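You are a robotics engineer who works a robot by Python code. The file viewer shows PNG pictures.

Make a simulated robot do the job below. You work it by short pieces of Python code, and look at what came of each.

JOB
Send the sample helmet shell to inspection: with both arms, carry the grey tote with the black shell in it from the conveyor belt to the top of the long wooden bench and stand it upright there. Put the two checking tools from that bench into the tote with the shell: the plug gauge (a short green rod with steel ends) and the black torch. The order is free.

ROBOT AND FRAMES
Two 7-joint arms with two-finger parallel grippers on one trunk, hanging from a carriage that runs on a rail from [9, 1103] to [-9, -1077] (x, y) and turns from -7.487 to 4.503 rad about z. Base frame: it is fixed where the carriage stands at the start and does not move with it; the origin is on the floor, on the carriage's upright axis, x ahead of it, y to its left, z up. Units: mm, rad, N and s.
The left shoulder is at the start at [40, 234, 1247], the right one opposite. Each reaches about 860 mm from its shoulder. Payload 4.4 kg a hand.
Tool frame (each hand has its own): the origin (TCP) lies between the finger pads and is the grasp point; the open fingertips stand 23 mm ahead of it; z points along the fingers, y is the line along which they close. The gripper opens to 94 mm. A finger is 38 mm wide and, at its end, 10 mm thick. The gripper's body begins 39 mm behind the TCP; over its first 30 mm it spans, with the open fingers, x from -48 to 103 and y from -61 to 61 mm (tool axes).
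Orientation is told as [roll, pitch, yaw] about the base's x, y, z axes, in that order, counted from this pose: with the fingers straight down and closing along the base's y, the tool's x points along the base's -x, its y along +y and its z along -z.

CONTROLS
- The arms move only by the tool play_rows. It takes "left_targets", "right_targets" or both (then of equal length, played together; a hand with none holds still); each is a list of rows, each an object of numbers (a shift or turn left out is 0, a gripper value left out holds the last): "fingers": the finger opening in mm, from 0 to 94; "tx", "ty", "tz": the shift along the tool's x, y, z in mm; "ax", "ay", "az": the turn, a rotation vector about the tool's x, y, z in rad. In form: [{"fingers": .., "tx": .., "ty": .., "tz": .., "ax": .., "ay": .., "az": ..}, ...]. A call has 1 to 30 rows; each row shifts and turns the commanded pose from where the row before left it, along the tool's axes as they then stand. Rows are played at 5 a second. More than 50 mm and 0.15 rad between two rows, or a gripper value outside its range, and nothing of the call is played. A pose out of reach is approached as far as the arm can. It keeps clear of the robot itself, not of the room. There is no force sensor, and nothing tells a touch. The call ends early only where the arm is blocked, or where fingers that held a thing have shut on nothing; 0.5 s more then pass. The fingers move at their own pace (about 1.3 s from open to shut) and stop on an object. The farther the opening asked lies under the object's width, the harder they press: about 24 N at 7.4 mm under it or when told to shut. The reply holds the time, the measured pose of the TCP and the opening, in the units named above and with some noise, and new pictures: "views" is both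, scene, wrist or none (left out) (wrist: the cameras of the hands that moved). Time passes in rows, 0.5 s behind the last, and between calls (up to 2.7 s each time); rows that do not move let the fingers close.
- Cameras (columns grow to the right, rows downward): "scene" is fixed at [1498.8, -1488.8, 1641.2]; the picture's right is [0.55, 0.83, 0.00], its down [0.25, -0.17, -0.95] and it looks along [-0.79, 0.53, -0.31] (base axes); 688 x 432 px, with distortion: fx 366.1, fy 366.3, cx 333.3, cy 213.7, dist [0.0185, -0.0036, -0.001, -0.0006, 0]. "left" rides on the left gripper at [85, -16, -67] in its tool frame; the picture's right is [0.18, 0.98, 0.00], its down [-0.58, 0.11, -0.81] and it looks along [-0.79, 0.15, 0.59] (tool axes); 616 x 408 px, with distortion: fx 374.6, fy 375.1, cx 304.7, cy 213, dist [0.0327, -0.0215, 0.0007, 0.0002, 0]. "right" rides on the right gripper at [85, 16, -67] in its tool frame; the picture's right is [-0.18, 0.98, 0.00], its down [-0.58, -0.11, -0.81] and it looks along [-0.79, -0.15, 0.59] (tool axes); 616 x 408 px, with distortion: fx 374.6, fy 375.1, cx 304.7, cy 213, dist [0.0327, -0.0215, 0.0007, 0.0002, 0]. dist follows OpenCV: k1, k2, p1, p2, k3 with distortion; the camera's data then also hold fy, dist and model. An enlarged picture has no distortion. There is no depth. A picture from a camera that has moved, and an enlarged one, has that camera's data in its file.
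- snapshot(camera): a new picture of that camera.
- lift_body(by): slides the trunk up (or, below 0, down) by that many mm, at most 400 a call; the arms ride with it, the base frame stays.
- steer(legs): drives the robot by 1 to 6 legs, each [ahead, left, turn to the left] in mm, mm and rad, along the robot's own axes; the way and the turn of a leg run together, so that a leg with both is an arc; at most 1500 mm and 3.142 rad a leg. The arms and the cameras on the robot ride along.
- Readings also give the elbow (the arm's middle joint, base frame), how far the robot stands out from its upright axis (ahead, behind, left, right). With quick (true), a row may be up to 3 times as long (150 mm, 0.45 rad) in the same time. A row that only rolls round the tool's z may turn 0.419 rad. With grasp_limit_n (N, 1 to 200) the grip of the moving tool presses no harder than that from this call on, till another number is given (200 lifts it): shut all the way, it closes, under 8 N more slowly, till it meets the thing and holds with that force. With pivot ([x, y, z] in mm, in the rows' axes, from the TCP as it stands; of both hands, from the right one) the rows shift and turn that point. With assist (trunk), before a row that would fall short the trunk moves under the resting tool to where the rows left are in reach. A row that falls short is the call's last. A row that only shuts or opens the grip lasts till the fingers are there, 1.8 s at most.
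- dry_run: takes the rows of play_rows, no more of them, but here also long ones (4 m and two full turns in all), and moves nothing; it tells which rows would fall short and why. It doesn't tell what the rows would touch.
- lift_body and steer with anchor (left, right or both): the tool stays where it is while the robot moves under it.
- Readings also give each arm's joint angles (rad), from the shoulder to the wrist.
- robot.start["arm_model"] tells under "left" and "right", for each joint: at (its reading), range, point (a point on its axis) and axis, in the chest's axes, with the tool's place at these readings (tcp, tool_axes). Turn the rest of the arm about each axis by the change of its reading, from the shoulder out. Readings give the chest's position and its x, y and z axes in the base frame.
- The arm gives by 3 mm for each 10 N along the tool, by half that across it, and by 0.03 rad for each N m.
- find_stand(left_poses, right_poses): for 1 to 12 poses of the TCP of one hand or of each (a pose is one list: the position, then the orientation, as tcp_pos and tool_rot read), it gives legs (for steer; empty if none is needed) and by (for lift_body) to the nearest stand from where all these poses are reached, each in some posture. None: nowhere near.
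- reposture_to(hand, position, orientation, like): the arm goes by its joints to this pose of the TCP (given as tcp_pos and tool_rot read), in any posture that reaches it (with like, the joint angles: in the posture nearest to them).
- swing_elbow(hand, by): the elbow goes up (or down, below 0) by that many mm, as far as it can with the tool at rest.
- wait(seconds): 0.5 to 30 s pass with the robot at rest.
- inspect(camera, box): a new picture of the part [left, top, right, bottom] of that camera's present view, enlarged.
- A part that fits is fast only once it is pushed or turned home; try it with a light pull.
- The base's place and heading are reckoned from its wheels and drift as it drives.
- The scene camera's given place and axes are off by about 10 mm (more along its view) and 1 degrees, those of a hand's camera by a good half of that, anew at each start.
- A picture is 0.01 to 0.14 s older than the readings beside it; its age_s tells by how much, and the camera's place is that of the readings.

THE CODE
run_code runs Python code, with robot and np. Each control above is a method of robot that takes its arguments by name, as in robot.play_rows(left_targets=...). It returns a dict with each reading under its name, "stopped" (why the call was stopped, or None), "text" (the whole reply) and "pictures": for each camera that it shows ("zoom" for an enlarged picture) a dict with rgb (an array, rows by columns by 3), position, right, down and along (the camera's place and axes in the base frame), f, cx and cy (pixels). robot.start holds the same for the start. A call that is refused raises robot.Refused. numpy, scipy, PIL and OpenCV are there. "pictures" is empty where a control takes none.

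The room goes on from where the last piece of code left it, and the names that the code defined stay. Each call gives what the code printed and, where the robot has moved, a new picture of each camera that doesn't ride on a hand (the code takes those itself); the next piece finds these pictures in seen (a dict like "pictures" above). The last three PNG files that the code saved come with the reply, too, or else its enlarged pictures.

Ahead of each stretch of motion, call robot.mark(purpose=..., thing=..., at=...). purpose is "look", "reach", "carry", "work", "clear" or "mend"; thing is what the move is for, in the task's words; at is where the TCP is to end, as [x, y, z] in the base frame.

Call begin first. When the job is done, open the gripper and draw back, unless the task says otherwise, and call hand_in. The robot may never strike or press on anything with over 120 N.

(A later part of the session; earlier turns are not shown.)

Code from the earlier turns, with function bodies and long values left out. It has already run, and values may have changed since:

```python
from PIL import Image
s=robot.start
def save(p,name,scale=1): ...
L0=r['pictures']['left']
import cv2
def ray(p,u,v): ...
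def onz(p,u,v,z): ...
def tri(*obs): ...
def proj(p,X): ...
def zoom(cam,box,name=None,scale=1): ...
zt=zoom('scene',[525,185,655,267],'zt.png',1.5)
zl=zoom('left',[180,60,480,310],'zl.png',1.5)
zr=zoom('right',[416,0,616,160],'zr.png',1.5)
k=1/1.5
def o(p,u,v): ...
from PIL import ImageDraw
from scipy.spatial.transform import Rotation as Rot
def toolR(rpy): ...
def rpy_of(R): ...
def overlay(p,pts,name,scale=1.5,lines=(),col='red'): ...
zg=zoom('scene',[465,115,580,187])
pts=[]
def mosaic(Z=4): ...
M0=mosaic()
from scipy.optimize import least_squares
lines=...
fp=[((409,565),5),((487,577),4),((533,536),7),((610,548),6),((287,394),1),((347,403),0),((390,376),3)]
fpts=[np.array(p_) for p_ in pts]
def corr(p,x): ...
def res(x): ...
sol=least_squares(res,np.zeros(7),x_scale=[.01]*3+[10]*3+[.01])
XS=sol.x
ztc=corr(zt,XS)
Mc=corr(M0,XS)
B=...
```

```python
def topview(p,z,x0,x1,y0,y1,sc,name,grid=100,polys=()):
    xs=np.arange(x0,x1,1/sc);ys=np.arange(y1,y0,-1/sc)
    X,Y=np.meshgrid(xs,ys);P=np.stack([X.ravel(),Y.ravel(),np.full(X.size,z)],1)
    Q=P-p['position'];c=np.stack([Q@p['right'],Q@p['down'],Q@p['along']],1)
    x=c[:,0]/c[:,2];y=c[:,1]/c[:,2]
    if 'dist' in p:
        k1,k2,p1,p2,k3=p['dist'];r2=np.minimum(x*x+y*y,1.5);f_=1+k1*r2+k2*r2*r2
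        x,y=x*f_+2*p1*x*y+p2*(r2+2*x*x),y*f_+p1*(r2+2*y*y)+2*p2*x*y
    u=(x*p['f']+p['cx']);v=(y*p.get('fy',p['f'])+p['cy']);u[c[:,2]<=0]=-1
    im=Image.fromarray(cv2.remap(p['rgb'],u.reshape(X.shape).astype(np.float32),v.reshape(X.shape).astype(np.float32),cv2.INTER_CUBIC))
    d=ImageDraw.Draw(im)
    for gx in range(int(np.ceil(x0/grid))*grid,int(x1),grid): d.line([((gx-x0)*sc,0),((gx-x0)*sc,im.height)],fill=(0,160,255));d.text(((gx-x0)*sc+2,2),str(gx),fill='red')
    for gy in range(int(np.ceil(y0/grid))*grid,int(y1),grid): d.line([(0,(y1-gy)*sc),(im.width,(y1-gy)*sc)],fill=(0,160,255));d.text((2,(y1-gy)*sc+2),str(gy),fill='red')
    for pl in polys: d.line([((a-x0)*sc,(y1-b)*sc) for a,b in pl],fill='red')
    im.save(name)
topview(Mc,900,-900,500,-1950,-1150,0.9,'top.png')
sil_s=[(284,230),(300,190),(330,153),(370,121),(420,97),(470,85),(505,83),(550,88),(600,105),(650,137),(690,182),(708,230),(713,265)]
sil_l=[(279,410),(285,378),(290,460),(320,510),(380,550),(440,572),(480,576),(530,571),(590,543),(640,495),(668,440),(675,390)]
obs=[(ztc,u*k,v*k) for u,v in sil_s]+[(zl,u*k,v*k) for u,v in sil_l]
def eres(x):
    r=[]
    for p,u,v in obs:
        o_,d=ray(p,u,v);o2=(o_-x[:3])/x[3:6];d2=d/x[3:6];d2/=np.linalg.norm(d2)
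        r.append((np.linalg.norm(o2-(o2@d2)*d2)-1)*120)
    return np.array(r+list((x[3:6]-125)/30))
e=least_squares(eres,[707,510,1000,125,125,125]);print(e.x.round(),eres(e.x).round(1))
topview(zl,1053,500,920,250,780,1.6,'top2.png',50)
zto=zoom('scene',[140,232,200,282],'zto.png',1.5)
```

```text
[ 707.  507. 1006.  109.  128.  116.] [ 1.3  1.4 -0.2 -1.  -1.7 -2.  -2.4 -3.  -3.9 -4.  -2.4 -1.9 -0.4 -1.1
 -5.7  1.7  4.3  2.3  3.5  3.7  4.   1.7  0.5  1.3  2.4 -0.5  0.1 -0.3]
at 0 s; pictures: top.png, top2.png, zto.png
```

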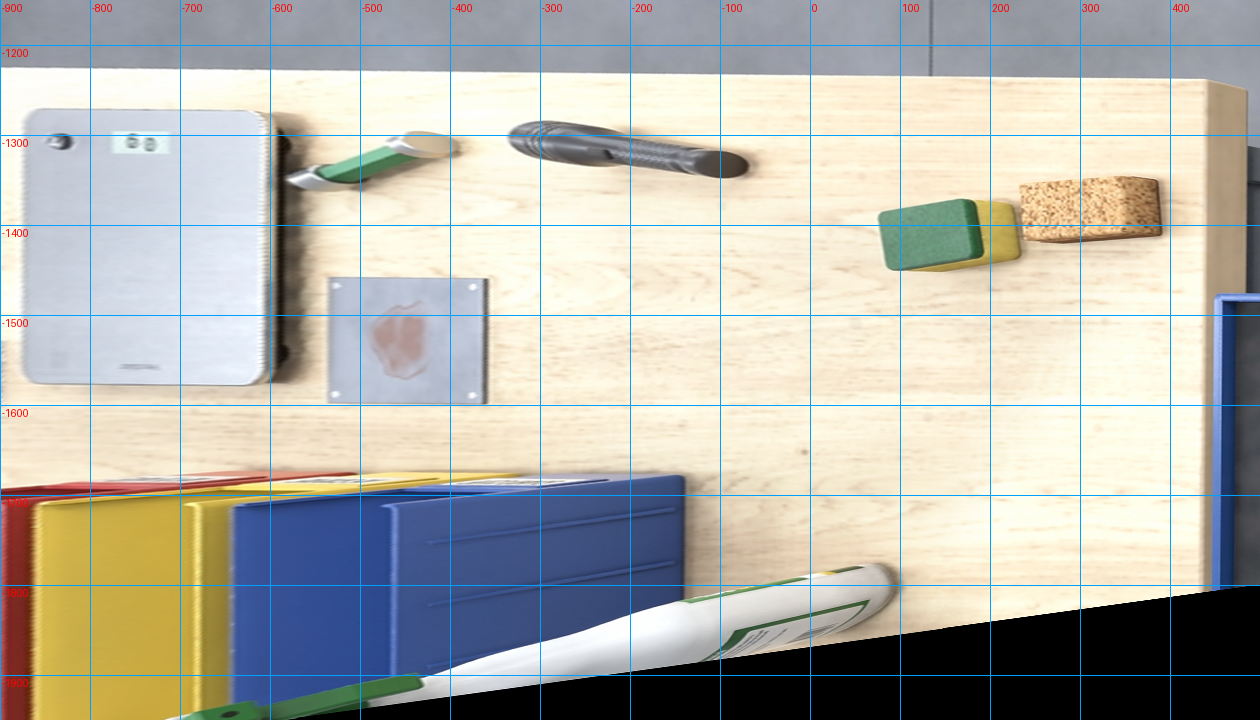

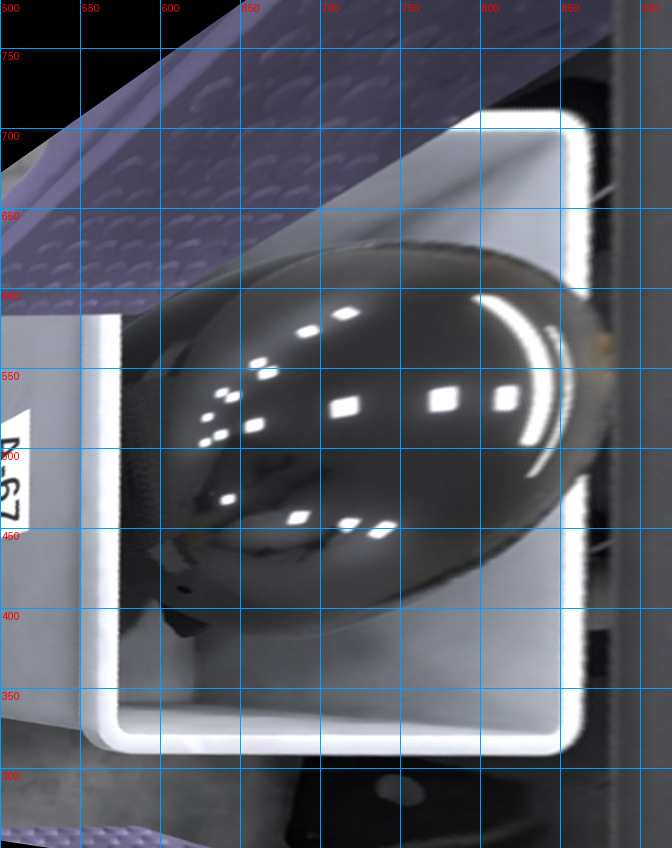

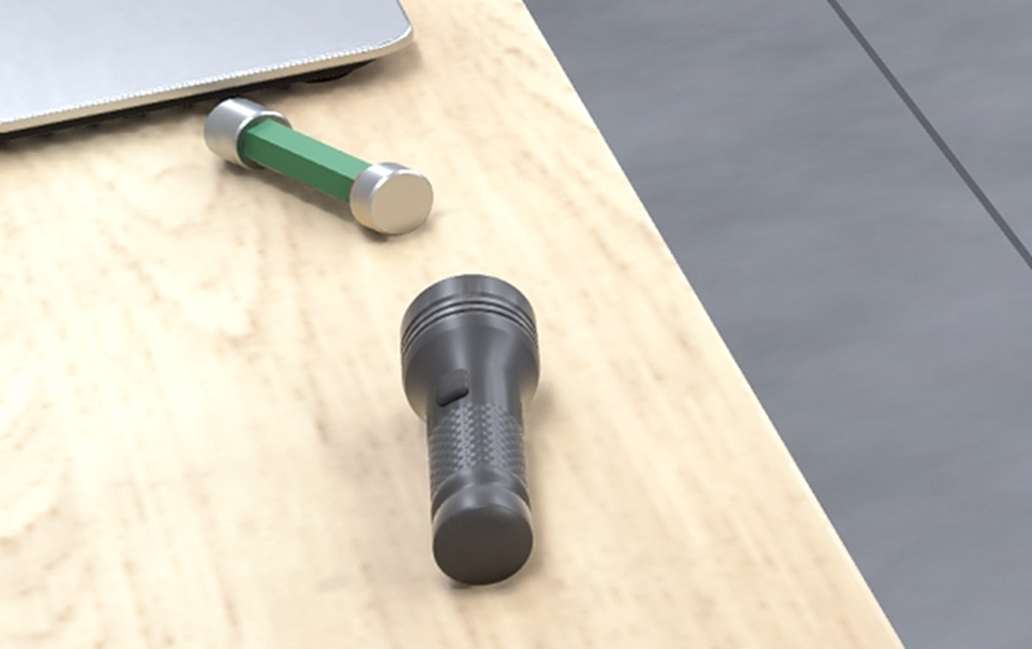

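```python
from scipy.spatial.transform import Slerp
from scipy.interpolate import PchipInterpolator, CubicSpline
ST={}
def upd(r,show=True):
    ST.update({k_:v for k_,v in r.items() if k_ not in('pictures','text')})
    if show: print(r['text'])
    return r
upd(s,False)
def pose(h): return np.array(ST[h+'_tcp_pos'],float),toolR(ST[h+'_tool_rot'])
def snap(c,name=None,scale=1.5):
    p=robot.snapshot(camera=c)['pictures'][c]
    if name: save(p,name,scale)
    return p
robot.mark(purpose='reach',thing='grey tote with the black shell',at=[710,705,1040])
r=upd(robot.steer(legs=[[5,511,0]]))
L1=snap('left','L1.png');R1=snap('right','R1.png')
```

```text
time: 3.1
left_tcp_pos: [314.0, 902.3, 1290.5]
left_tool_rot: [-0.001, 0.0, 0.013]
left_finger_gap: 94.1
left_joint angles: [0.155, 2.035, 0.244, 2.199, 2.18, -1.606, 0.661]
left_elbow: [37.8, 1076.2, 1421.5]
right_tcp_pos: [612.9, 569.9, 1288.6]
right_tool_rot: [-0.001, 0.0, 0.014]
right_finger_gap: 94.1
right_joint angles: [1.838, -0.077, -1.382, 0.798, -1.491, 1.874, -2.229]
right_elbow: [400.4, 342.3, 1351.5]
trunk travel left (down, up): [-384.0, 386.0]
robot x, y, heading: [1.2, 511.8, 0.013]
stands out: [665.0, 94.0, 650.0, 296.0]
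chest position: [3.3, 511.7, 1246.3]
chest axes: [[0.9999, 0.012, -0.0001], [-0.012, 0.9999, -0.0005], [0.0001, 0.0005, 1.0]]
at 3 s; pictures: scene, L1.png, R1.png
```

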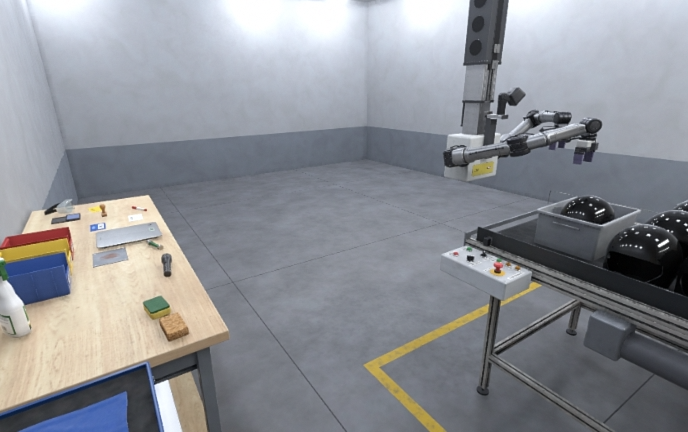

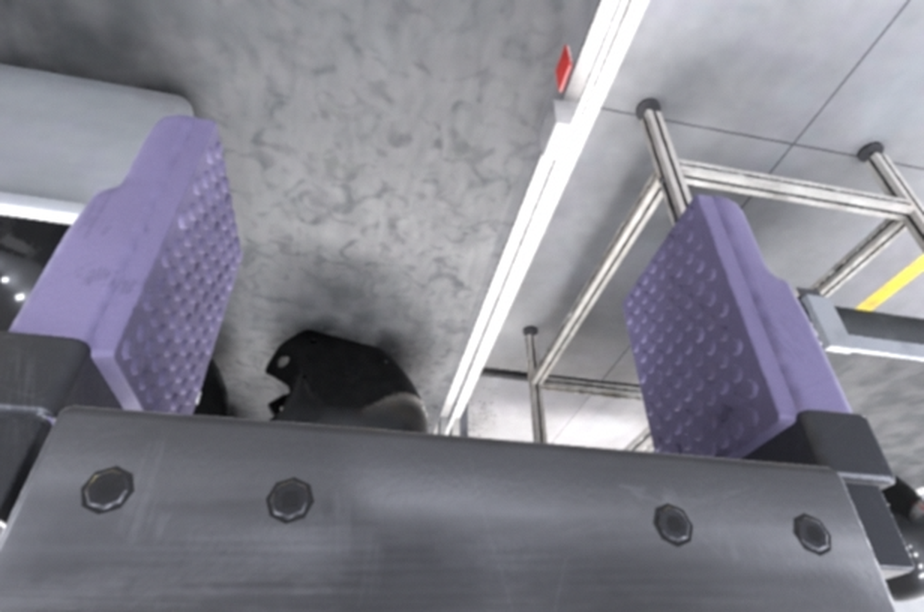

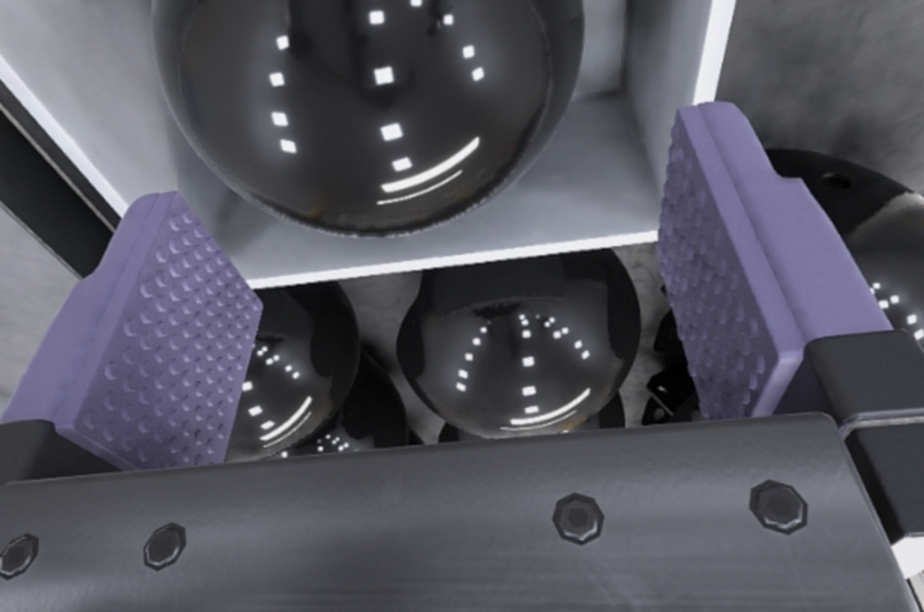

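```python
def fingerpts(hs=('left','right')):
    pts=[]
    for h in hs:
        P,R=pose(h);g=ST[h+'_finger_gap']/2
        for sy in(-1,1):
            for sx in(-1,1):
                for t in(0,10): pts.append(P+R@np.array([19*sx,(g+t)*sy,23]))
    return np.array(pts)
zg1=corr(zoom('scene',[520,105,635,177]),XS);overlay(zg1,fingerpts(),'zg.png')
topview(R1,1053,560,920,250,780,1.6,'top2.png',50)
topview(ztc,1053,500,920,250,780,1.6,'top3.png',50)
def ony(p,u,v,y):
    o_,d=ray(p,u,v); return o_+d*(y-o_[1])/d[1]
print('guide',ony(Mc,1912,907,110).round(),ony(Mc,2740,1186,110).round(),'guard',ony(Mc,1352+847,765,1045).round(),'endbar',ony(Mc,1352+510,928,80).round())
```

```text
guide [381. 110. 950.] [1210.  110.  948.] guard [ 251. 1045.  964.] endbar [330.  80. 911.]
at 3 s; pictures: zg.png, top2.png, top3.png
```

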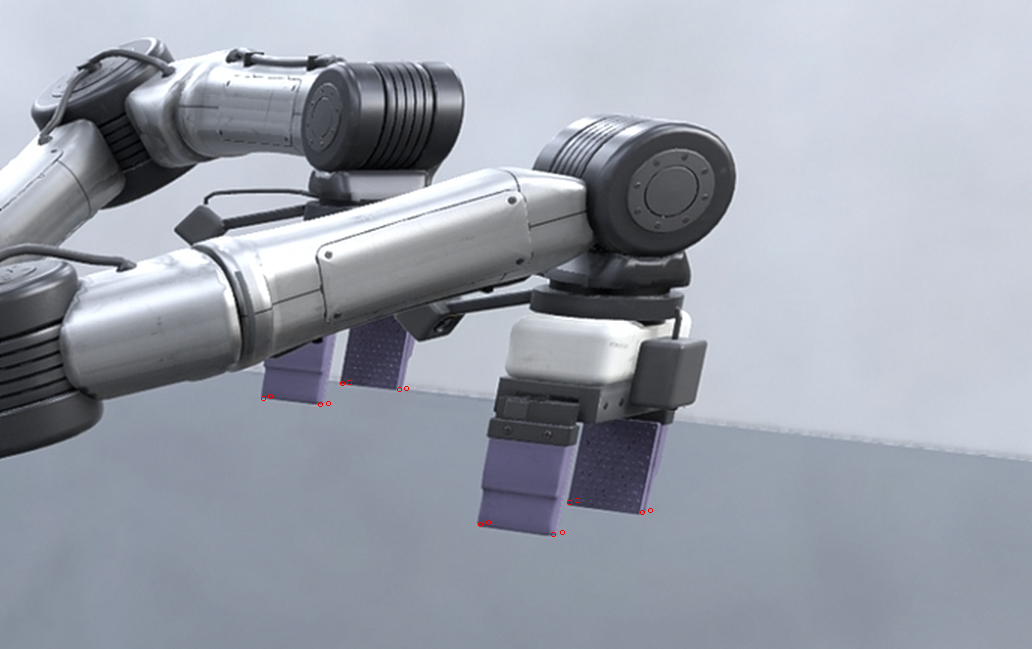

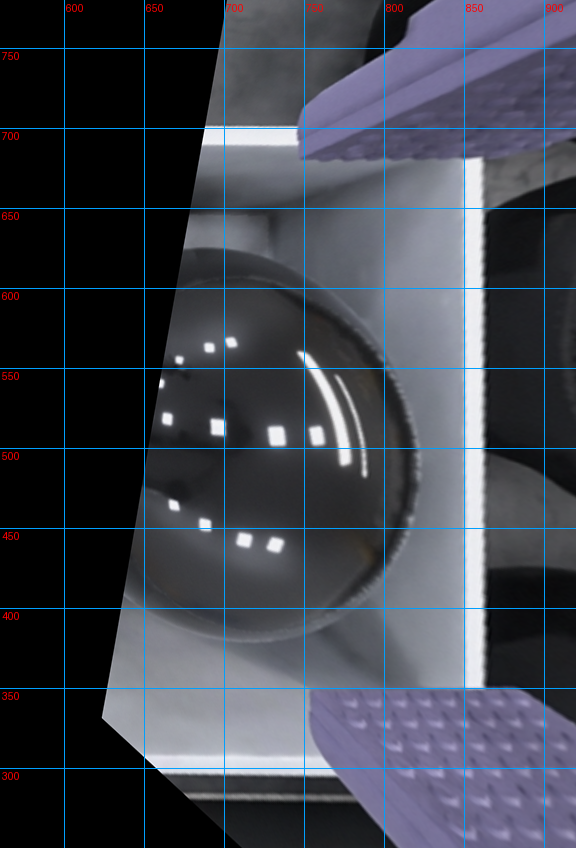

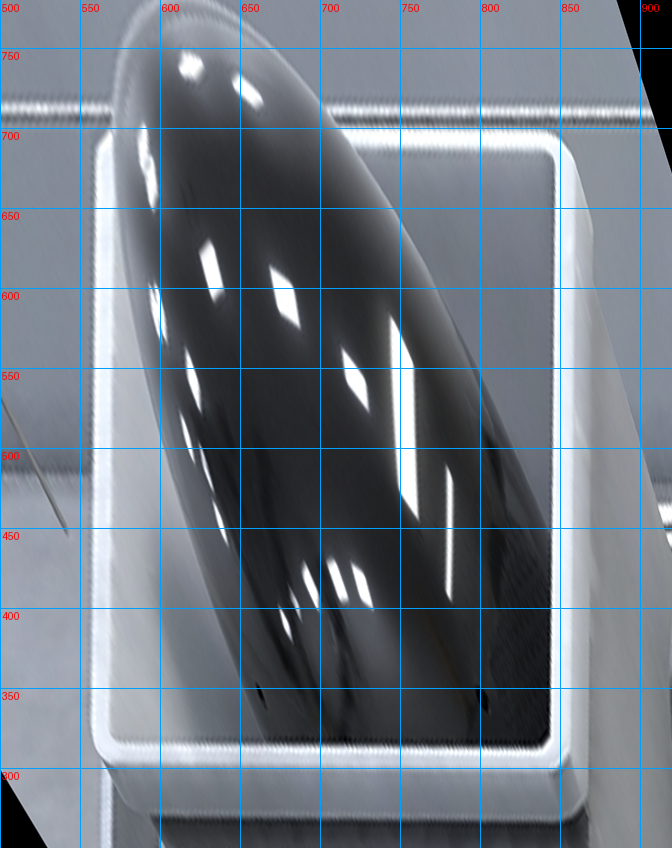

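```python
def dense(wps,M=400):
    # wps: list of (P,R,f): control points of a Bezier curve (ends are met exactly, corners are rounded)
    t=np.linspace(0,1,M);n=len(wps)-1
    from math import comb
    Bz=np.stack([comb(n,i)*t**i*(1-t)**(n-i) for i in range(n+1)],1)
    P=Bz@np.array([w[0] for w in wps],float);F=Bz@np.array([w[2] for w in wps],float)
    R0_=wps[0][1];rv=np.array([Rot.from_matrix(w[1]@R0_.T).as_rotvec() for w in wps])
    R=Rot.from_rotvec(Bz@rv)*Rot.from_matrix(R0_)
    return P,R,F
GF={'left':94.,'right':94.}
def plan(paths,step=44,astep=0.13,nmin=3,start=None):
    D={}
    for h,w in paths.items():
        P,R=pose(h) if start is None else start[h]
        D[h]=dense([(P,R,GF[h])]+[(np.array(a,float),b,c) for a,b,c in w])
    cost=np.max([np.maximum(np.linalg.norm(np.diff(P,axis=0),axis=1)/step,(R[:-1].inv()*R[1:]).magnitude()/astep) for P,R,F in D.values()],0)+1e-9
    cs=np.r_[0,np.cumsum(cost)];L=cs[-1]
    n=max(nmin,int(np.ceil(L+1.6)))
    w=np.minimum(1,np.minimum((np.arange(n)+1)/2.5,(n-np.arange(n))/2.5));q=np.r_[0,np.cumsum(w)]/w.sum()*L
    ti=np.interp(q,cs,np.arange(len(cs)));out={};poses={}
    for h,(P,R,F) in D.items():
        ii=np.arange(len(P));Pp=np.stack([np.interp(ti,ii,P[:,j]) for j in range(3)],1);Rr=Slerp(ii,R)(ti).as_matrix();Ff=np.interp(ti,ii,F)
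        rows=[]
        for i in range(n):
            t_=Rr[i].T@(Pp[i+1]-Pp[i]);a=Rot.from_matrix(Rr[i].T@Rr[i+1]).as_rotvec()
            row=dict(tx=float(t_[0]),ty=float(t_[1]),tz=float(t_[2]),ax=float(a[0]),ay=float(a[1]),az=float(a[2]))
            if abs(F[-1]-F[0])>0.5: row['fingers']=float(np.clip(round(Ff[i+1],1),0,94))
            rows.append(row)
        out[h+'_targets']=rows;poses[h]=(Pp,Rr,Ff)
    return out,poses
def go(paths,show=True,**kw):
    pk={k_:kw.pop(k_) for k_ in('step','astep','nmin','start') if k_ in kw}
    rows,poses=plan(paths,**pk)
    r=upd(robot.play_rows(**rows,**kw),show)
    for h in paths: GF[h]=paths[h][-1][2]
    return r
Rd=toolR([0,0,0])
pre={'left':[([690,700,1280],Rd,52),([709,696,1115],Rd,52)],'right':[([700,307,1290],Rd,52),([709,307,1115],Rd,52)]}
rows,ps=plan(pre)
print(len(rows['left_targets']),ps['right'][0].round(),ps['left'][0].round())
for h in rows: rows[h]=rows[h]+[dict(tz=75),dict(tz=-130,tx=60),dict(tx=90)]
print(robot.dry_run(**rows)['text'])
```

```text
14 [[ 613.  570. 1289.]
 [ 616.  560. 1289.]
 [ 623.  539. 1288.]
 [ 632.  514. 1287.]
 [ 640.  489. 1284.]
 [ 649.  463. 1280.]
 [ 657.  438. 1274.]
 [ 666.  414. 1266.]
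 [ 674.  390. 1256.]
 [ 683.  367. 1242.]
 [ 691.  345. 1223.]
 [ 698.  327. 1197.]
 [ 705.  313. 1164.]
 [ 708.  308. 1132.]
 [ 709.  307. 1115.]] [[ 314.  902. 1290.]
 [ 329.  894. 1290.]
 [ 358.  879. 1289.]
 [ 394.  859. 1286.]
 [ 431.  840. 1283.]
 [ 467.  820. 1278.]
 [ 504.  801. 1271.]
 [ 540.  782. 1263.]
 [ 575.  763. 1252.]
 [ 610.  745. 1237.]
 [ 642.  728. 1219.]
 [ 672.  713. 1194.]
 [ 695.  702. 1161.]
 [ 706.  697. 1131.]
 [ 709.  696. 1115.]]
left hand would fall short: row 10, 11, 12, 13, 14, 15, 16, 17 (row 10: joint 1, 2 at its end (1 is at the shoulder); short by 39.0 mm and 0.0 rad; another posture of the arm reaches the last pose; with assist the robot looks for a place from which the rows are in reach)
at 3 s; pictures: scene
```

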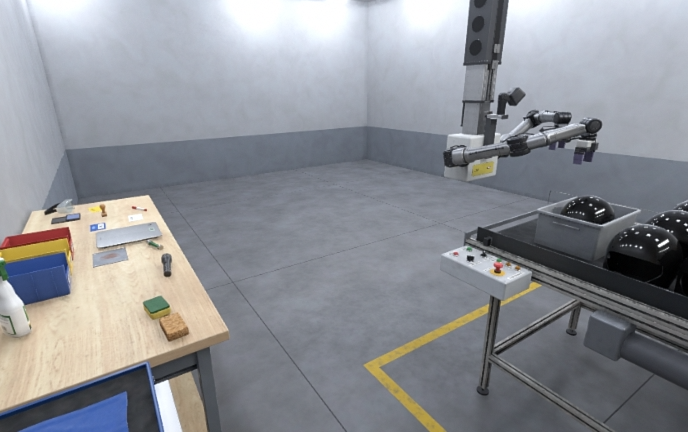

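```python
AM=s['arm_model']
def fk(h,q):
    m=AM[h];R=np.eye(3);t=np.zeros(3);pts=[]
    for i in range(7):
        p=np.array(m['point'][i]);a=np.array(m['axis'][i]);a=a/np.linalg.norm(a)
        pts.append(R@p+t)
        Ri=Rot.from_rotvec(a*(q[i]-m['at'][i])).as_matrix()
        t=R@(p-Ri@p)+t;R=R@Ri
    return R@np.array(m['tcp'])+t,R@np.array(m['tool_axes']).T,np.array(pts)
def Rz(a): return Rot.from_euler('z',a).as_matrix()
def ik(h,P,R,q0,chest,hd,ez=None,w=3):
    Pc=Rz(hd).T@(np.array(P)-chest);Rc=Rz(hd).T@R;rg=np.array(AM[h]['range'])
    def f(q):
        p,r,pts=fk(h,q)
        return np.r_[p-Pc,300*Rot.from_matrix(r@Rc.T).as_rotvec(),w*(q-q0),0 if ez is None else 0.2*(pts[3][2]-ez)]
    so=least_squares(f,np.clip(q0,rg[:,0]+.03,rg[:,1]-.03),bounds=(rg[:,0]+.02,rg[:,1]-.02))
    p,r,pts=fk(h,so.x)
    return so.x,np.linalg.norm(f(so.x)[:6]),(Rz(hd)@pts.T).T+chest
def Rpitch(dang,phi):
    d=np.array([np.cos(dang),np.sin(dang),0]);up=np.array([0,0,1.])
    z=np.sin(phi)*d-np.cos(phi)*up;x=np.cos(phi)*d+np.sin(phi)*up
    return np.stack([x,np.cross(z,x),z],1)
ch=np.array(ST['chest position']);
dg=np.radians
chb=np.array([-9,-1030,1330.])
seq={'left':[([709,696,1115],Rd,ch,0),([709,696,1040],Rd,ch,0),([590,790,1170],Rd,ch,0),([290,-1613,1068],Rz(-np.pi/2)@Rd,chb,-np.pi/2),([200,-1450,1150],Rpitch(dg(130),dg(20)),chb,-np.pi/2),([-95,-1331,930],Rpitch(dg(172),dg(55)),chb,-np.pi/2),([100,-1450,1200],Rpitch(dg(130),dg(20)),chb,-np.pi/2),([240,-1705,1250],Rpitch(dg(90),0),chb,-np.pi/2),([240,-1705,1050],Rpitch(dg(90),0),chb,-np.pi/2)],
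'right':[([709,307,1115],Rd,ch,0),([709,307,1040],Rd,ch,0),([590,400,1170],Rd,ch,0),([-100,-1613,1068],Rz(-np.pi/2)@Rd,chb,-np.pi/2),([-300,-1500,1150],Rpitch(dg(55),dg(20)),chb,-np.pi/2),([-510,-1352,930],Rpitch(dg(19),dg(55)),chb,-np.pi/2),([-300,-1500,1200],Rpitch(dg(55),dg(20)),chb,-np.pi/2),([-50,-1705,1230],Rpitch(dg(90),0),chb,-np.pi/2),([-50,-1705,1050],Rpitch(dg(90),0),chb,-np.pi/2)]}
for h,q0 in(('right',ST['right_joint angles']),('left',[1.6,.2,1.4,.7,1.5,1.8,2.2]),('left',[1.6,.2,1.4,.7,-1.6,-1.8,-1]),('left',[1.6,.2,-1.4,.7,1.6,-1.8,1]),('left',[1.6,.2,-1.4,.7,-1.6,1.8,-1])):
    q=np.array(q0);print(h,q0)
    for P,R,c,hd in seq[h]:
        q,er,pts=ik(h,P,R,q,c,hd);print('  ',P,q.round(2),round(er,1),'elbow',pts[3].round())
```

```text
right [1.838, -0.077, -1.382, 0.798, -1.491, 1.874, -2.229]
   [709, 307, 1115] [ 1.59  0.34 -1.49  0.82 -1.62  1.64 -2.66] 0.0 elbow [ 407.  183. 1255.]
   [709, 307, 1040] [ 1.48  0.33 -1.51  0.81 -1.65  1.54 -2.66] 0.0 elbow [ 406.  184. 1216.]
   [590, 400, 1170] [ 1.65  0.44 -1.45  1.45 -1.52  1.73 -2.13] 0.0 elbow [ 393.  144. 1279.]
   [-100, -1613, 1068] [ 1.4   0.4  -1.58  1.43 -1.72  1.47 -2.11] 0.0 elbow [ -362. -1421.  1268.]
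   [-300, -1500, 1150] [ 1.46  1.01 -1.5   1.81 -1.29  1.62 -1.73] 0.0 elbow [ -543. -1296.  1307.]
   [-510, -1352, 930] [ 0.86  1.32 -1.63  1.31 -0.64  1.38 -2.38] 0.1 elbow [ -599. -1161.  1249.]
   [-300, -1500, 1200] [ 1.57  1.01 -1.51  1.81 -1.21  1.68 -1.7 ] 0.0 elbow [ -543. -1297.  1332.]
   [-50, -1705, 1230] [ 1.69  0.09 -1.62  0.83 -1.46  1.62 -2.4 ] 0.2 elbow [ -245. -1443.  1372.]
   [-50, -1705, 1050] [ 1.43  0.06 -1.7   0.75 -1.56  1.38 -2.44] 0.0 elbow [ -233. -1442.  1275.]
left [1.6, 0.2, 1.4, 0.7, 1.5, 1.8, 2.2]
   [709, 696, 1115] [ 1.39 -0.38  0.92  0.81  2.11  1.85  2.85] 0.2 elbow [ 398.  630. 1202.]
   [709, 696, 1040] [ 1.29 -0.38  0.93  0.8   2.13  1.74  2.85] 0.0 elbow [ 391.  630. 1164.]
   [590, 790, 1170] [ 1.41 -0.38  1.02  1.28  1.87  1.99  2.35] 54.6 elbow [ 399.  631. 1206.]
   [290, -1613, 1068] [ 0.9  -0.38  0.75  1.5   2.28  1.95  2.43] 0.1 elbow [  106. -1363.  1127.]
   [200, -1450, 1150] [ 2.2  -0.38  2.55  1.96  1.01  1.19  2.83] 58.9 elbow [  102. -1371.  1519.]
   [-95, -1331, 930] [ 1.21 -0.38  2.55  1.46  1.9   1.73  2.98] 236.9 elbow [  102. -1392.  1181.]
   [100, -1450, 1200] [ 2.26 -0.38  2.55  1.84  0.97  1.41  2.96] 145.7 elbow [  102. -1359.  1536.]
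   [240, -1705, 1250] [ 2.06 -0.3   2.44  1.03  0.78  1.3   2.74] 0.1 elbow [  134. -1403.  1479.]
   [240, -1705, 1050] [ 1.75 -0.27  2.49  0.99  0.85  1.    2.72] 0.0 elbow [  145. -1435.  1370.]
left [1.6, 0.2, 1.4, 0.7, -1.6, -1.8, -1]
   [709, 696, 1115] [ 1.39 -0.38  0.92  0.81 -1.03 -1.85 -0.29] 0.2 elbow [ 398.  630. 1202.]
   [709, 696, 1040] [ 1.29 -0.38  0.93  0.8  -1.01 -1.74 -0.29] 0.0 elbow [ 391.  630. 1164.]
   [590, 790, 1170] [ 1.41 -0.38  1.02  1.28 -1.28 -1.99 -0.79] 54.6 elbow [ 399.  631. 1206.]
   [290, -1613, 1068] [ 0.9  -0.38  0.75  1.5  -0.86 -1.95 -0.71] 0.1 elbow [  106. -1363.  1127.]
   [200, -1450, 1150] [ 2.2  -0.38  2.55  1.96 -2.13 -1.19 -0.32] 59.0 elbow [  102. -1371.  1519.]
   [-95, -1331, 930] [ 0.79 -0.38  2.55  0.05 -1.6  -1.27  1.02] 222.5 elbow [  102. -1305.  1064.]
   [100, -1450, 1200] [ 1.57 -0.24  2.55  0.05 -2.28 -1.99  0.93] 244.5 elbow [  152. -1438.  1305.]
   [240, -1705, 1250] [ 1.71  0.01  2.41  0.05 -2.42 -1.76 -0.04] 53.9 elbow [  248. -1444.  1361.]
   [240, -1705, 1050] [ 1.75 -0.26  2.5   0.99 -2.3  -1.   -0.42] 0.1 elbow [  145. -1435.  1370.]
left [1.6, 0.2, -1.4, 0.7, 1.6, -1.8, 1]
   [709, 696, 1115] [ 1.57  0.3  -1.46  0.81  1.49 -1.66  0.51] 0.0 elbow [ 410.  827. 1251.]
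   [709, 696, 1040] [ 1.47  0.3  -1.48  0.8   1.46 -1.55  0.5 ] 0.0 elbow [ 409.  826. 1213.]
   [590, 790, 1170] [ 1.62  0.76 -1.4   1.5   1.59 -1.77  0.74] 0.0 elbow [ 334.  983. 1266.]
   [290, -1613, 1068] [ 1.35  0.81 -1.51  1.5   1.42 -1.46  0.7 ] 0.0 elbow [  474. -1345.  1270.]
   [200, -1450, 1150] [ 1.44  0.94 -1.49  2.03  1.83 -1.51  1.78] 0.1 elbow [  510. -1314.  1301.]
   [-95, -1331, 930] [ 0.53  0.42 -1.32  1.91  1.07 -0.76  2.58] 0.1 elbow [  350. -1256.  1028.]
   [100, -1450, 1200] [ 1.26  0.63 -1.11  2.    1.77 -1.76  2.08] 0.1 elbow [  423. -1378.  1246.]
   [240, -1705, 1250] [ 1.59  0.49 -1.33  1.03  1.45 -1.79  0.53] 0.1 elbow [  374. -1415.  1344.]
   [240, -1705, 1050] [ 1.31  0.48 -1.4   0.99  1.35 -1.49  0.5 ] 0.0 elbow [  370. -1407.  1246.]
left [1.6, 0.2, -1.4, 0.7, -1.6, 1.8, -1]
   [709, 696, 1115] [ 1.57  0.3  -1.45  0.81 -1.65  1.66 -2.63] 0.1 elbow [ 410.  827. 1251.]
   [709, 696, 1040] [ 1.47  0.3  -1.47  0.8  -1.69  1.55 -2.64] 0.0 elbow [ 409.  826. 1212.]
   [590, 790, 1170] [ 1.62  0.76 -1.4   1.5  -1.55  1.78 -2.4 ] 0.0 elbow [ 335.  983. 1265.]
   [290, -1613, 1068] [ 1.34  0.81 -1.5   1.5  -1.72  1.47 -2.44] 0.0 elbow [  474. -1345.  1269.]
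   [200, -1450, 1150] [ 1.44  0.94 -1.48  2.03 -1.31  1.51 -1.36] 0.1 elbow [  510. -1314.  1300.]
   [-95, -1331, 930] [ 0.53  0.42 -1.32  1.91 -2.08  0.76 -0.56] 0.1 elbow [  349. -1255.  1027.]
   [100, -1450, 1200] [ 1.26  0.63 -1.11  2.   -1.37  1.76 -1.06] 0.1 elbow [  423. -1378.  1245.]
   [240, -1705, 1250] [ 1.59  0.49 -1.33  1.03 -1.69  1.79 -2.61] 0.1 elbow [  374. -1415.  1343.]
   [240, -1705, 1050] [ 1.31  0.48 -1.4   0.99 -1.79  1.49 -2.64] 0.0 elbow [  370. -1407.  1246.]
at 3 s; pictures: none, as the robot has not moved
```

```python
qa=np.array(ST['left_joint angles']);hd=ST['robot x, y, heading'][2]
qb,er,_=ik('left',[690,705,1200],Rd,np.array([1.6,0.35,-1.4,0.9,1.55,-1.75,0.51]),ch,hd);print(qb.round(2),er)
for t in np.linspace(0,1,11):
    p,R,pts=fk('left',qa+(qb-qa)*t);print((Rz(hd)@p+ch).round(),rpy_of(R).round(2),(Rz(hd)@pts[3]+ch).round())
```

```text
[ 1.68  0.32 -1.41  0.87  1.52 -1.79  0.54] 0.003973126774779936
[ 313.  903. 1290.] [0. 0. 0.] [  39. 1078. 1423.]
[ 337.  954. 1279.] [-0.17 -0.06  0.13] [  32. 1104. 1361.]
[ 365.  993. 1251.] [-0.32 -0.06  0.23] [  44. 1119. 1299.]
[ 402. 1011. 1213.] [-0.45 -0.03  0.29] [  75. 1121. 1242.]
[ 448. 1005. 1173.] [-0.53  0.03  0.29] [ 121. 1110. 1198.]
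[ 500.  977. 1140.] [-0.57  0.07  0.25] [ 178. 1088. 1171.]
[ 552.  930. 1120.] [-0.56  0.11  0.19] [ 238. 1055. 1162.]
[ 599.  872. 1116.] [-0.49  0.12  0.12] [ 296. 1012. 1173.]
[ 638.  811. 1128.] [-0.37  0.11  0.06] [ 346.  960. 1201.]
[ 669.  754. 1155.] [-0.2   0.07  0.02] [ 382.  903. 1242.]
[ 690.  705. 1200.] [-0.   -0.   -0.01] [ 401.  841. 1292.]
at 3 s; pictures: none, as the robot has not moved
```

```python
robot.mark(purpose='reach',thing='grey tote, right rim',at=[709,307,1042])
r=go({'right':[([700,307,1290],Rd,52),([709,307,1180],Rd,52)]},show=False);print(r['stopped'])
robot.mark(purpose='reach',thing='grey tote, left rim',at=[709,696,1042])
qb,er,_=ik('left',[705,698,1185],Rd,qb,ch,hd)
try:
    r=upd(robot.reposture_to(hand='left',position=[705,698,1185],orientation=[0,0,0],like=[float(x) for x in qb]))
except robot.Refused as ex: print('refused',ex)
L2=snap('left','L2.png');R2=snap('right','R2.png')
```

```text
None
time: 10.2
left_tcp_pos: [704.9, 699.1, 1185.9]
left_tool_rot: [-0.001, 0.002, 0.002]
left_finger_gap: 94.1
left_joint angles: [1.642, 0.26, -1.344, 0.761, 1.44, -1.789, 0.482]
left_elbow: [408.5, 821.1, 1279.1]
right_tcp_pos: [709.4, 307.7, 1179.4]
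right_tool_rot: [0.006, 0.0, -0.003]
right_finger_gap: 51.5
right_joint angles: [1.691, 0.339, -1.517, 0.794, -1.55, 1.716, -2.665]
right_elbow: [411.7, 188.7, 1293.8]
trunk travel left (down, up): [-384.0, 386.0]
robot x, y, heading: [1.2, 512.3, 0.013]
stands out: [756.0, 94.0, 378.0, 398.0]
chest position: [3.5, 514.0, 1247.5]
chest axes: [[0.9999, 0.0121, 0.0], [-0.0121, 0.9999, 0.0], [0.0, 0.0, 1.0]]
at 10 s; pictures: scene, L2.png, R2.png
```

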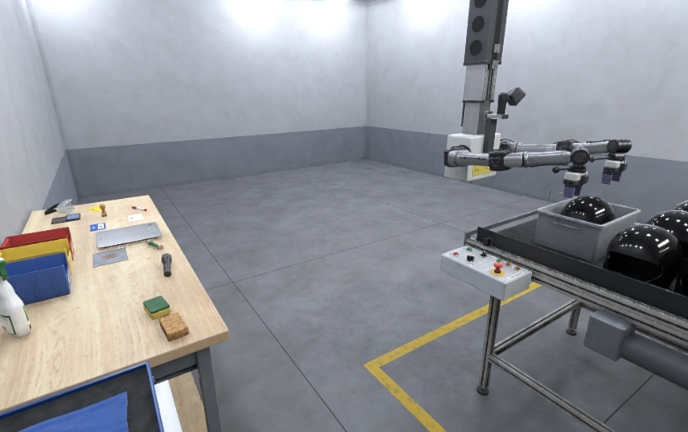

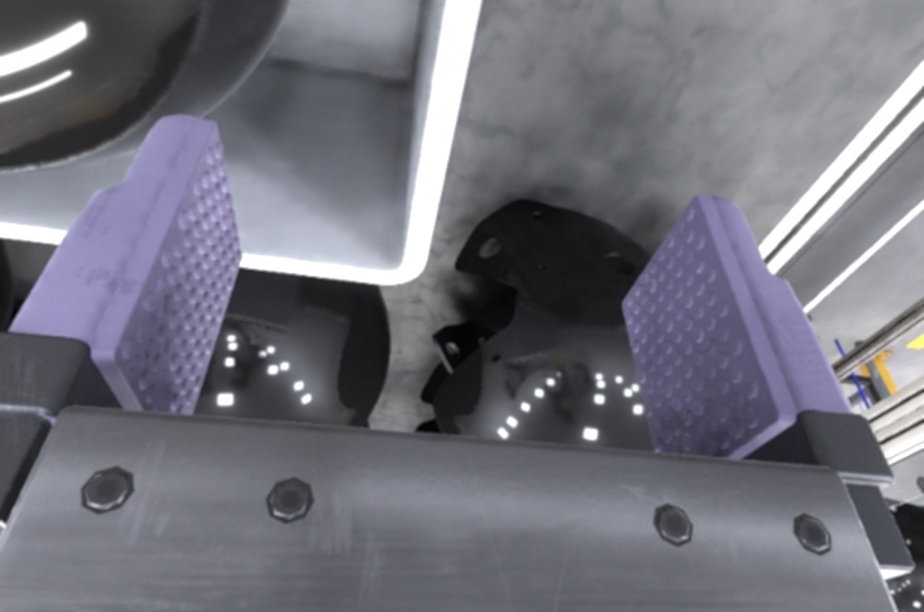

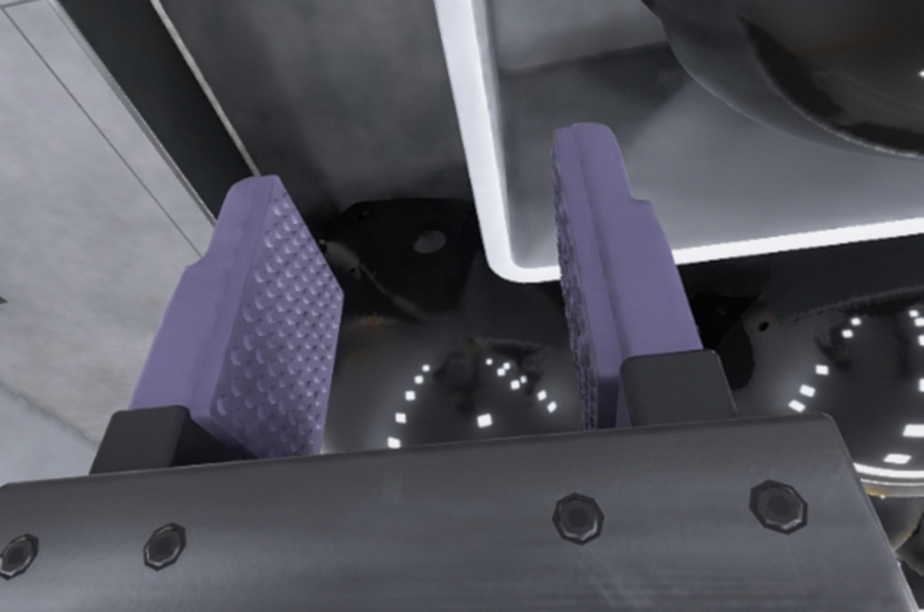

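```python
topview(L2,1054,640,900,560,760,3,'a.png',20)
topview(R2,1054,640,900,250,450,3,'b.png',20)
zg2=corr(zoom('scene',[525,160,655,242]),XS);overlay(zg2,fingerpts(),'zg.png',lines=[[[559,302,1054],[859,302,1054],[859,702,1054],[559,702,1054],[559,302,1054]]])
print('handle',ony(ztc,226*k,291*k,303).round(),ony(ztc,432*k,345*k,303).round(),ony(ztc,430*k,362*k,303).round(),'lip',ony(ztc,330*k,259*k,302).round(),ony(ztc,330*k,274*k,302).round())
```

```text
handle [ 649.  303. 1014.] [ 766.  303. 1015.] [ 766.  303. 1005.] lip [ 704.  302. 1050.] [ 705.  302. 1041.]
at 10 s; pictures: a.png, b.png, zg.png
```

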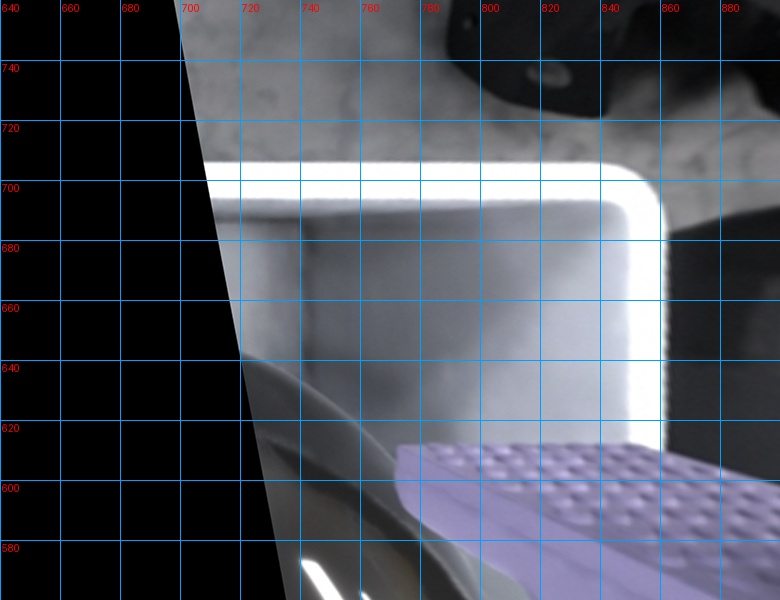

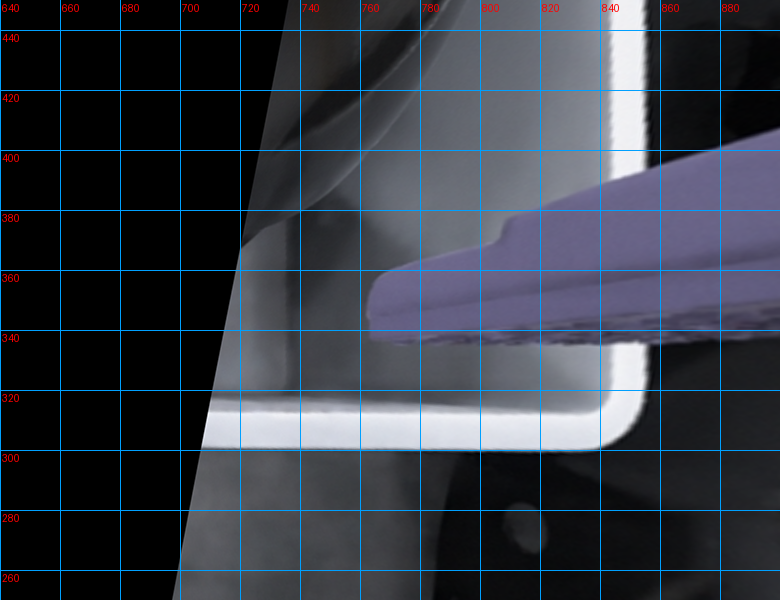

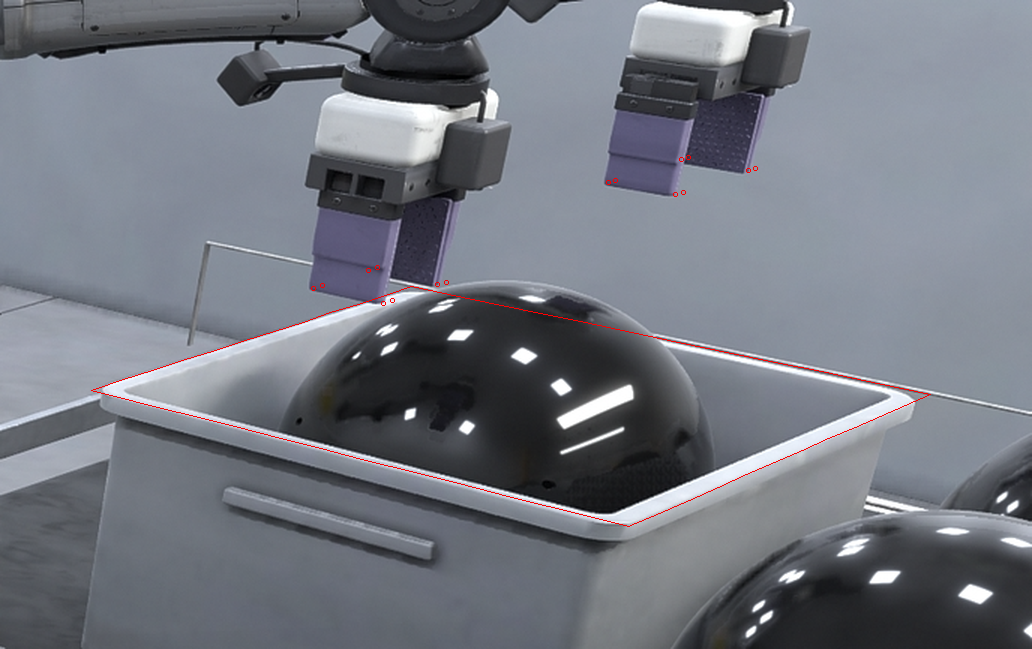

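```python
robot.mark(purpose='reach',thing='grey tote, both rims',at=[708,307,1042])
r=go({'left':[([708,698,1120],Rd,40),([708,698,1042],Rd,40)],'right':[([708,307.5,1120],Rd,40),([708,307.5,1042],Rd,40)]},step=40,show=False);print(r['stopped'],r['left_tcp_pos'],r['right_tcp_pos'])
if r['stopped'] is None:
    r=upd(robot.play_rows(left_targets=[dict(fingers=0)],right_targets=[dict(fingers=0)]));GF.update(left=0,right=0)
L3=snap('left','L3.png');R3=snap('right','R3.png')
zg3=corr(zoom('scene',[515,165,675,265],'zg.png',1.5),XS)
```

```text
None [709.1, 698.0, 1042.0] [707.2, 306.7, 1042.1]
time: 13.0
left_tcp_pos: [708.9, 699.8, 1040.8]
left_tool_rot: [-0.007, 0.001, -0.006]
left_finger_gap: 13.0
left_joint angles: [1.445, 0.274, -1.4, 0.78, 1.395, -1.576, 0.475]
left_elbow: [406.5, 824.5, 1206.8]
right_tcp_pos: [707.2, 313.8, 1042.8]
right_tool_rot: [0.008, -0.001, -0.007]
right_finger_gap: 13.4
right_joint angles: [1.501, 0.365, -1.555, 0.862, -1.609, 1.518, -2.623]
right_elbow: [407.1, 180.0, 1220.2]
left joints allow a turn about the tool's z of: [3.491, -2.443]
right joints allow a turn about the tool's z of: [5.585, -0.349]
trunk travel left (down, up): [-384.0, 386.0]
robot x, y, heading: [2.6, 510.8, 0.01]
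stands out: [760.0, 94.0, 382.0, 406.0]
chest position: [3.7, 513.9, 1246.0]
chest axes: [[0.9999, 0.0125, 0.0], [-0.0125, 0.9999, 0.0013], [0.0, -0.0013, 1.0]]
at 13 s; pictures: scene, L3.png, R3.png, zg.png
```

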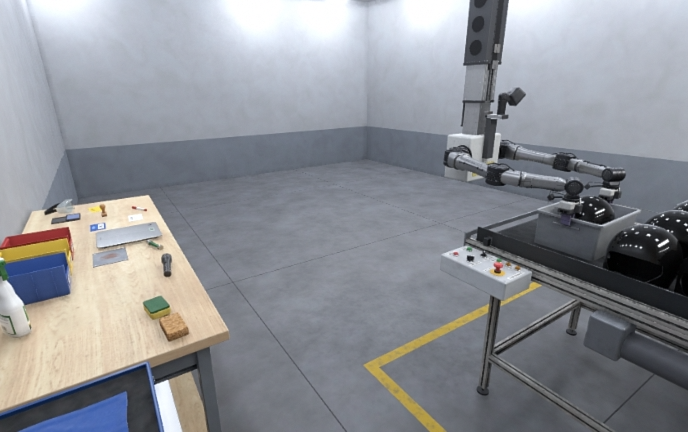

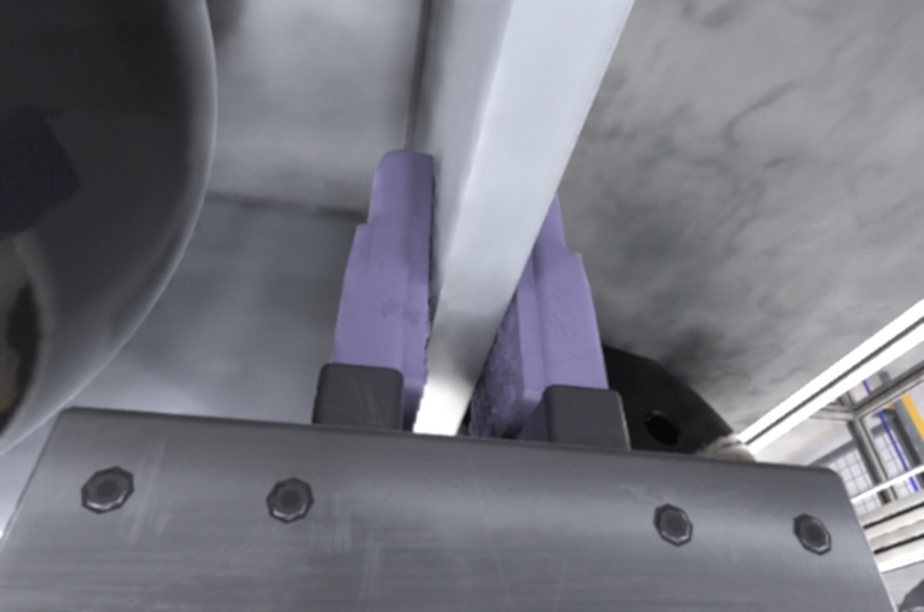

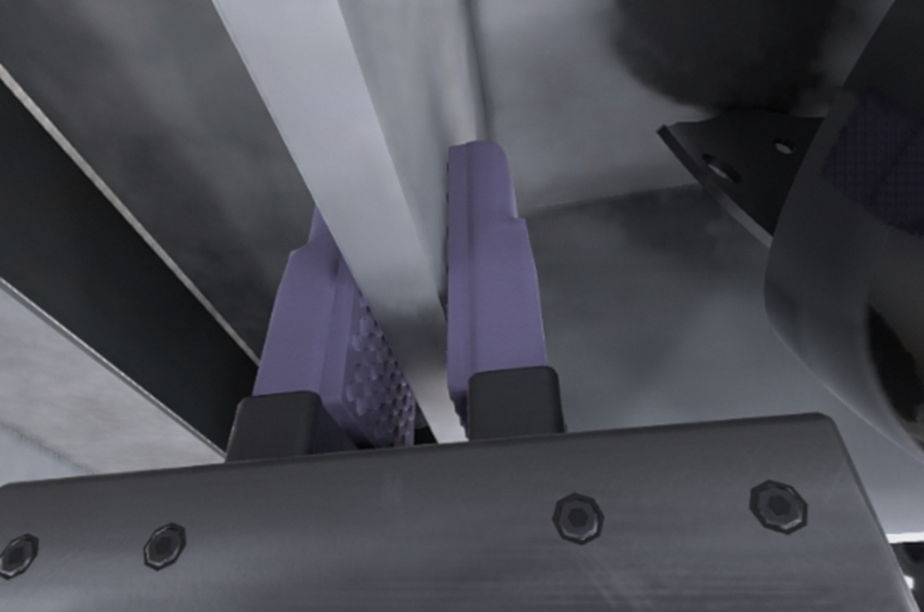

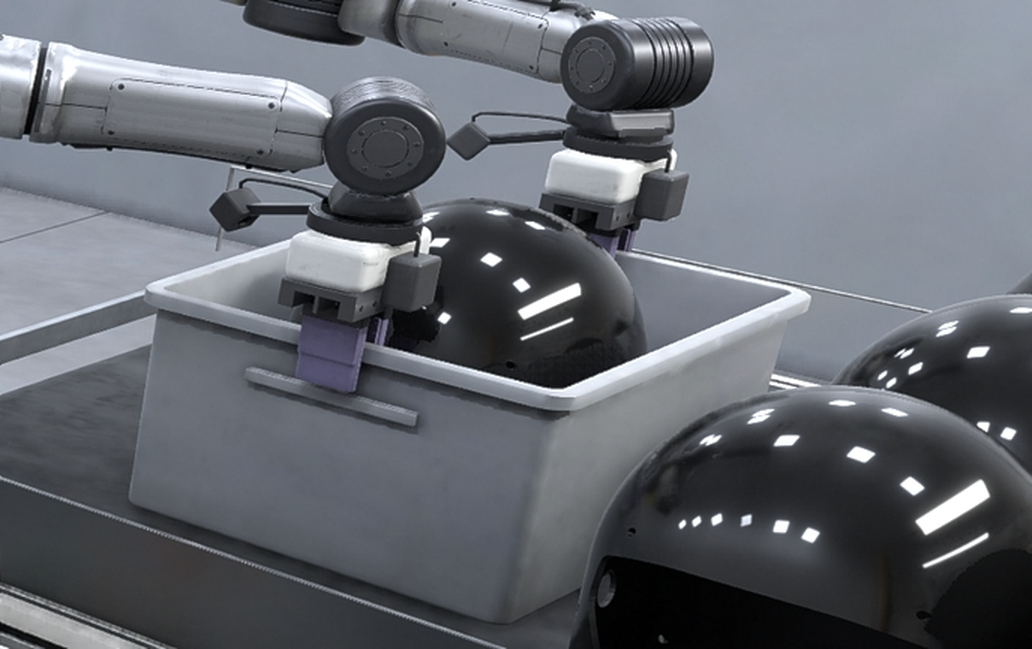

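```python
for cz in(1246,1371):
  chb=np.array([-9,-1060,cz*1.])
  for h in('left','right'):
    q=np.array(ST[h+'_joint angles']);print(h,cz)
    sq=seq[h][3:];q,er,pts=ik(h,sq[0][0],sq[0][1],q,chb,-np.pi/2)
    for (P0,R0_,_,_),(P,R,_,_) in zip(sq[:-1],sq[1:]):
        sl=Slerp([0,1],Rot.from_matrix([R0_,R]))
        for t in np.linspace(0,1,7)[1:]:
            q,er,pts=ik(h,np.array(P0)*(1-t)+t*np.array(P),sl(t).as_matrix(),q,chb,-np.pi/2)
        print('  ',P,q.round(2),round(er,1),'elbow',pts[3].round())
```

```text
left 1246
   [200, -1450, 1150] [ 1.48  0.96 -1.28  2.13  1.97 -1.67  1.92] 0.0 elbow [  516. -1338.  1233.]
   [-95, -1331, 930] [ 0.7   0.45 -1.42  2.17  0.93 -0.82  2.96] 0.0 elbow [  360. -1329.   980.]
   [100, -1450, 1200] [ 1.48  0.65 -1.14  2.06  1.99 -1.74  2.2 ] 0.0 elbow [  430. -1415.  1232.]
   [240, -1705, 1250] [ 1.69  0.52 -1.28  1.12  1.51 -1.94  0.6 ] 0.0 elbow [  386. -1436.  1297.]
   [240, -1705, 1050] [ 1.39  0.59 -1.35  1.24  1.39 -1.64  0.63] 0.0 elbow [  408. -1425.  1195.]
right 1246
   [-300, -1500, 1150] [ 1.6   1.06 -1.44  1.91 -1.16  1.74 -1.62] 0.0 elbow [ -555. -1311.  1256.]
   [-510, -1352, 930] [ 1.1   1.54 -1.76  1.58 -0.67  1.4  -2.26] 0.0 elbow [ -617. -1136.  1221.]
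   [-300, -1500, 1200] [ 1.7   1.04 -1.43  1.88 -1.07  1.81 -1.59] 0.0 elbow [ -551. -1314.  1277.]
   [-50, -1705, 1230] [ 1.78  0.14 -1.51  0.95 -1.45  1.76 -2.31] 0.0 elbow [ -264. -1467.  1327.]
   [-50, -1705, 1050] [ 1.54  0.18 -1.61  1.06 -1.58  1.51 -2.26] 0.0 elbow [ -280. -1474.  1231.]
left 1371
   [200, -1450, 1150] [ 1.22  0.97 -1.35  2.12  1.7  -1.52  1.82] 0.0 elbow [  517. -1325.  1296.]
   [-95, -1331, 930] [ 0.48  0.42 -1.4   1.87  1.01 -0.66  2.56] 0.0 elbow [  351. -1268.  1059.]
   [100, -1450, 1200] [ 1.27  0.69 -1.26  2.11  1.73 -1.61  2.1 ] 0.0 elbow [  442. -1396.  1288.]
   [240, -1705, 1250] [ 1.51  0.58 -1.33  1.24  1.45 -1.75  0.64] 0.0 elbow [  407. -1429.  1358.]
   [240, -1705, 1050] [ 1.24  0.54 -1.42  1.13  1.32 -1.43  0.58] 0.0 elbow [  391. -1420.  1265.]
right 1371
   [-300, -1500, 1150] [ 1.36  1.06 -1.5   1.9  -1.36  1.54 -1.7 ] 0.0 elbow [ -554. -1307.  1329.]
   [-510, -1352, 930] [ 0.74  1.3  -1.63  1.27 -0.62  1.32 -2.48] 0.0 elbow [ -595. -1188.  1273.]
   [-300, -1500, 1200] [ 1.42  1.06 -1.43  1.92 -1.29  1.64 -1.66] 0.0 elbow [ -556. -1307.  1343.]
   [-50, -1705, 1230] [ 1.58  0.18 -1.51  1.06 -1.6   1.63 -2.26] 0.0 elbow [ -281. -1474.  1375.]
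   [-50, -1705, 1050] [ 1.33  0.13 -1.61  0.92 -1.72  1.37 -2.33] 0.0 elbow [ -261. -1464.  1280.]
at 13 s; pictures: none, as the robot has not moved
```

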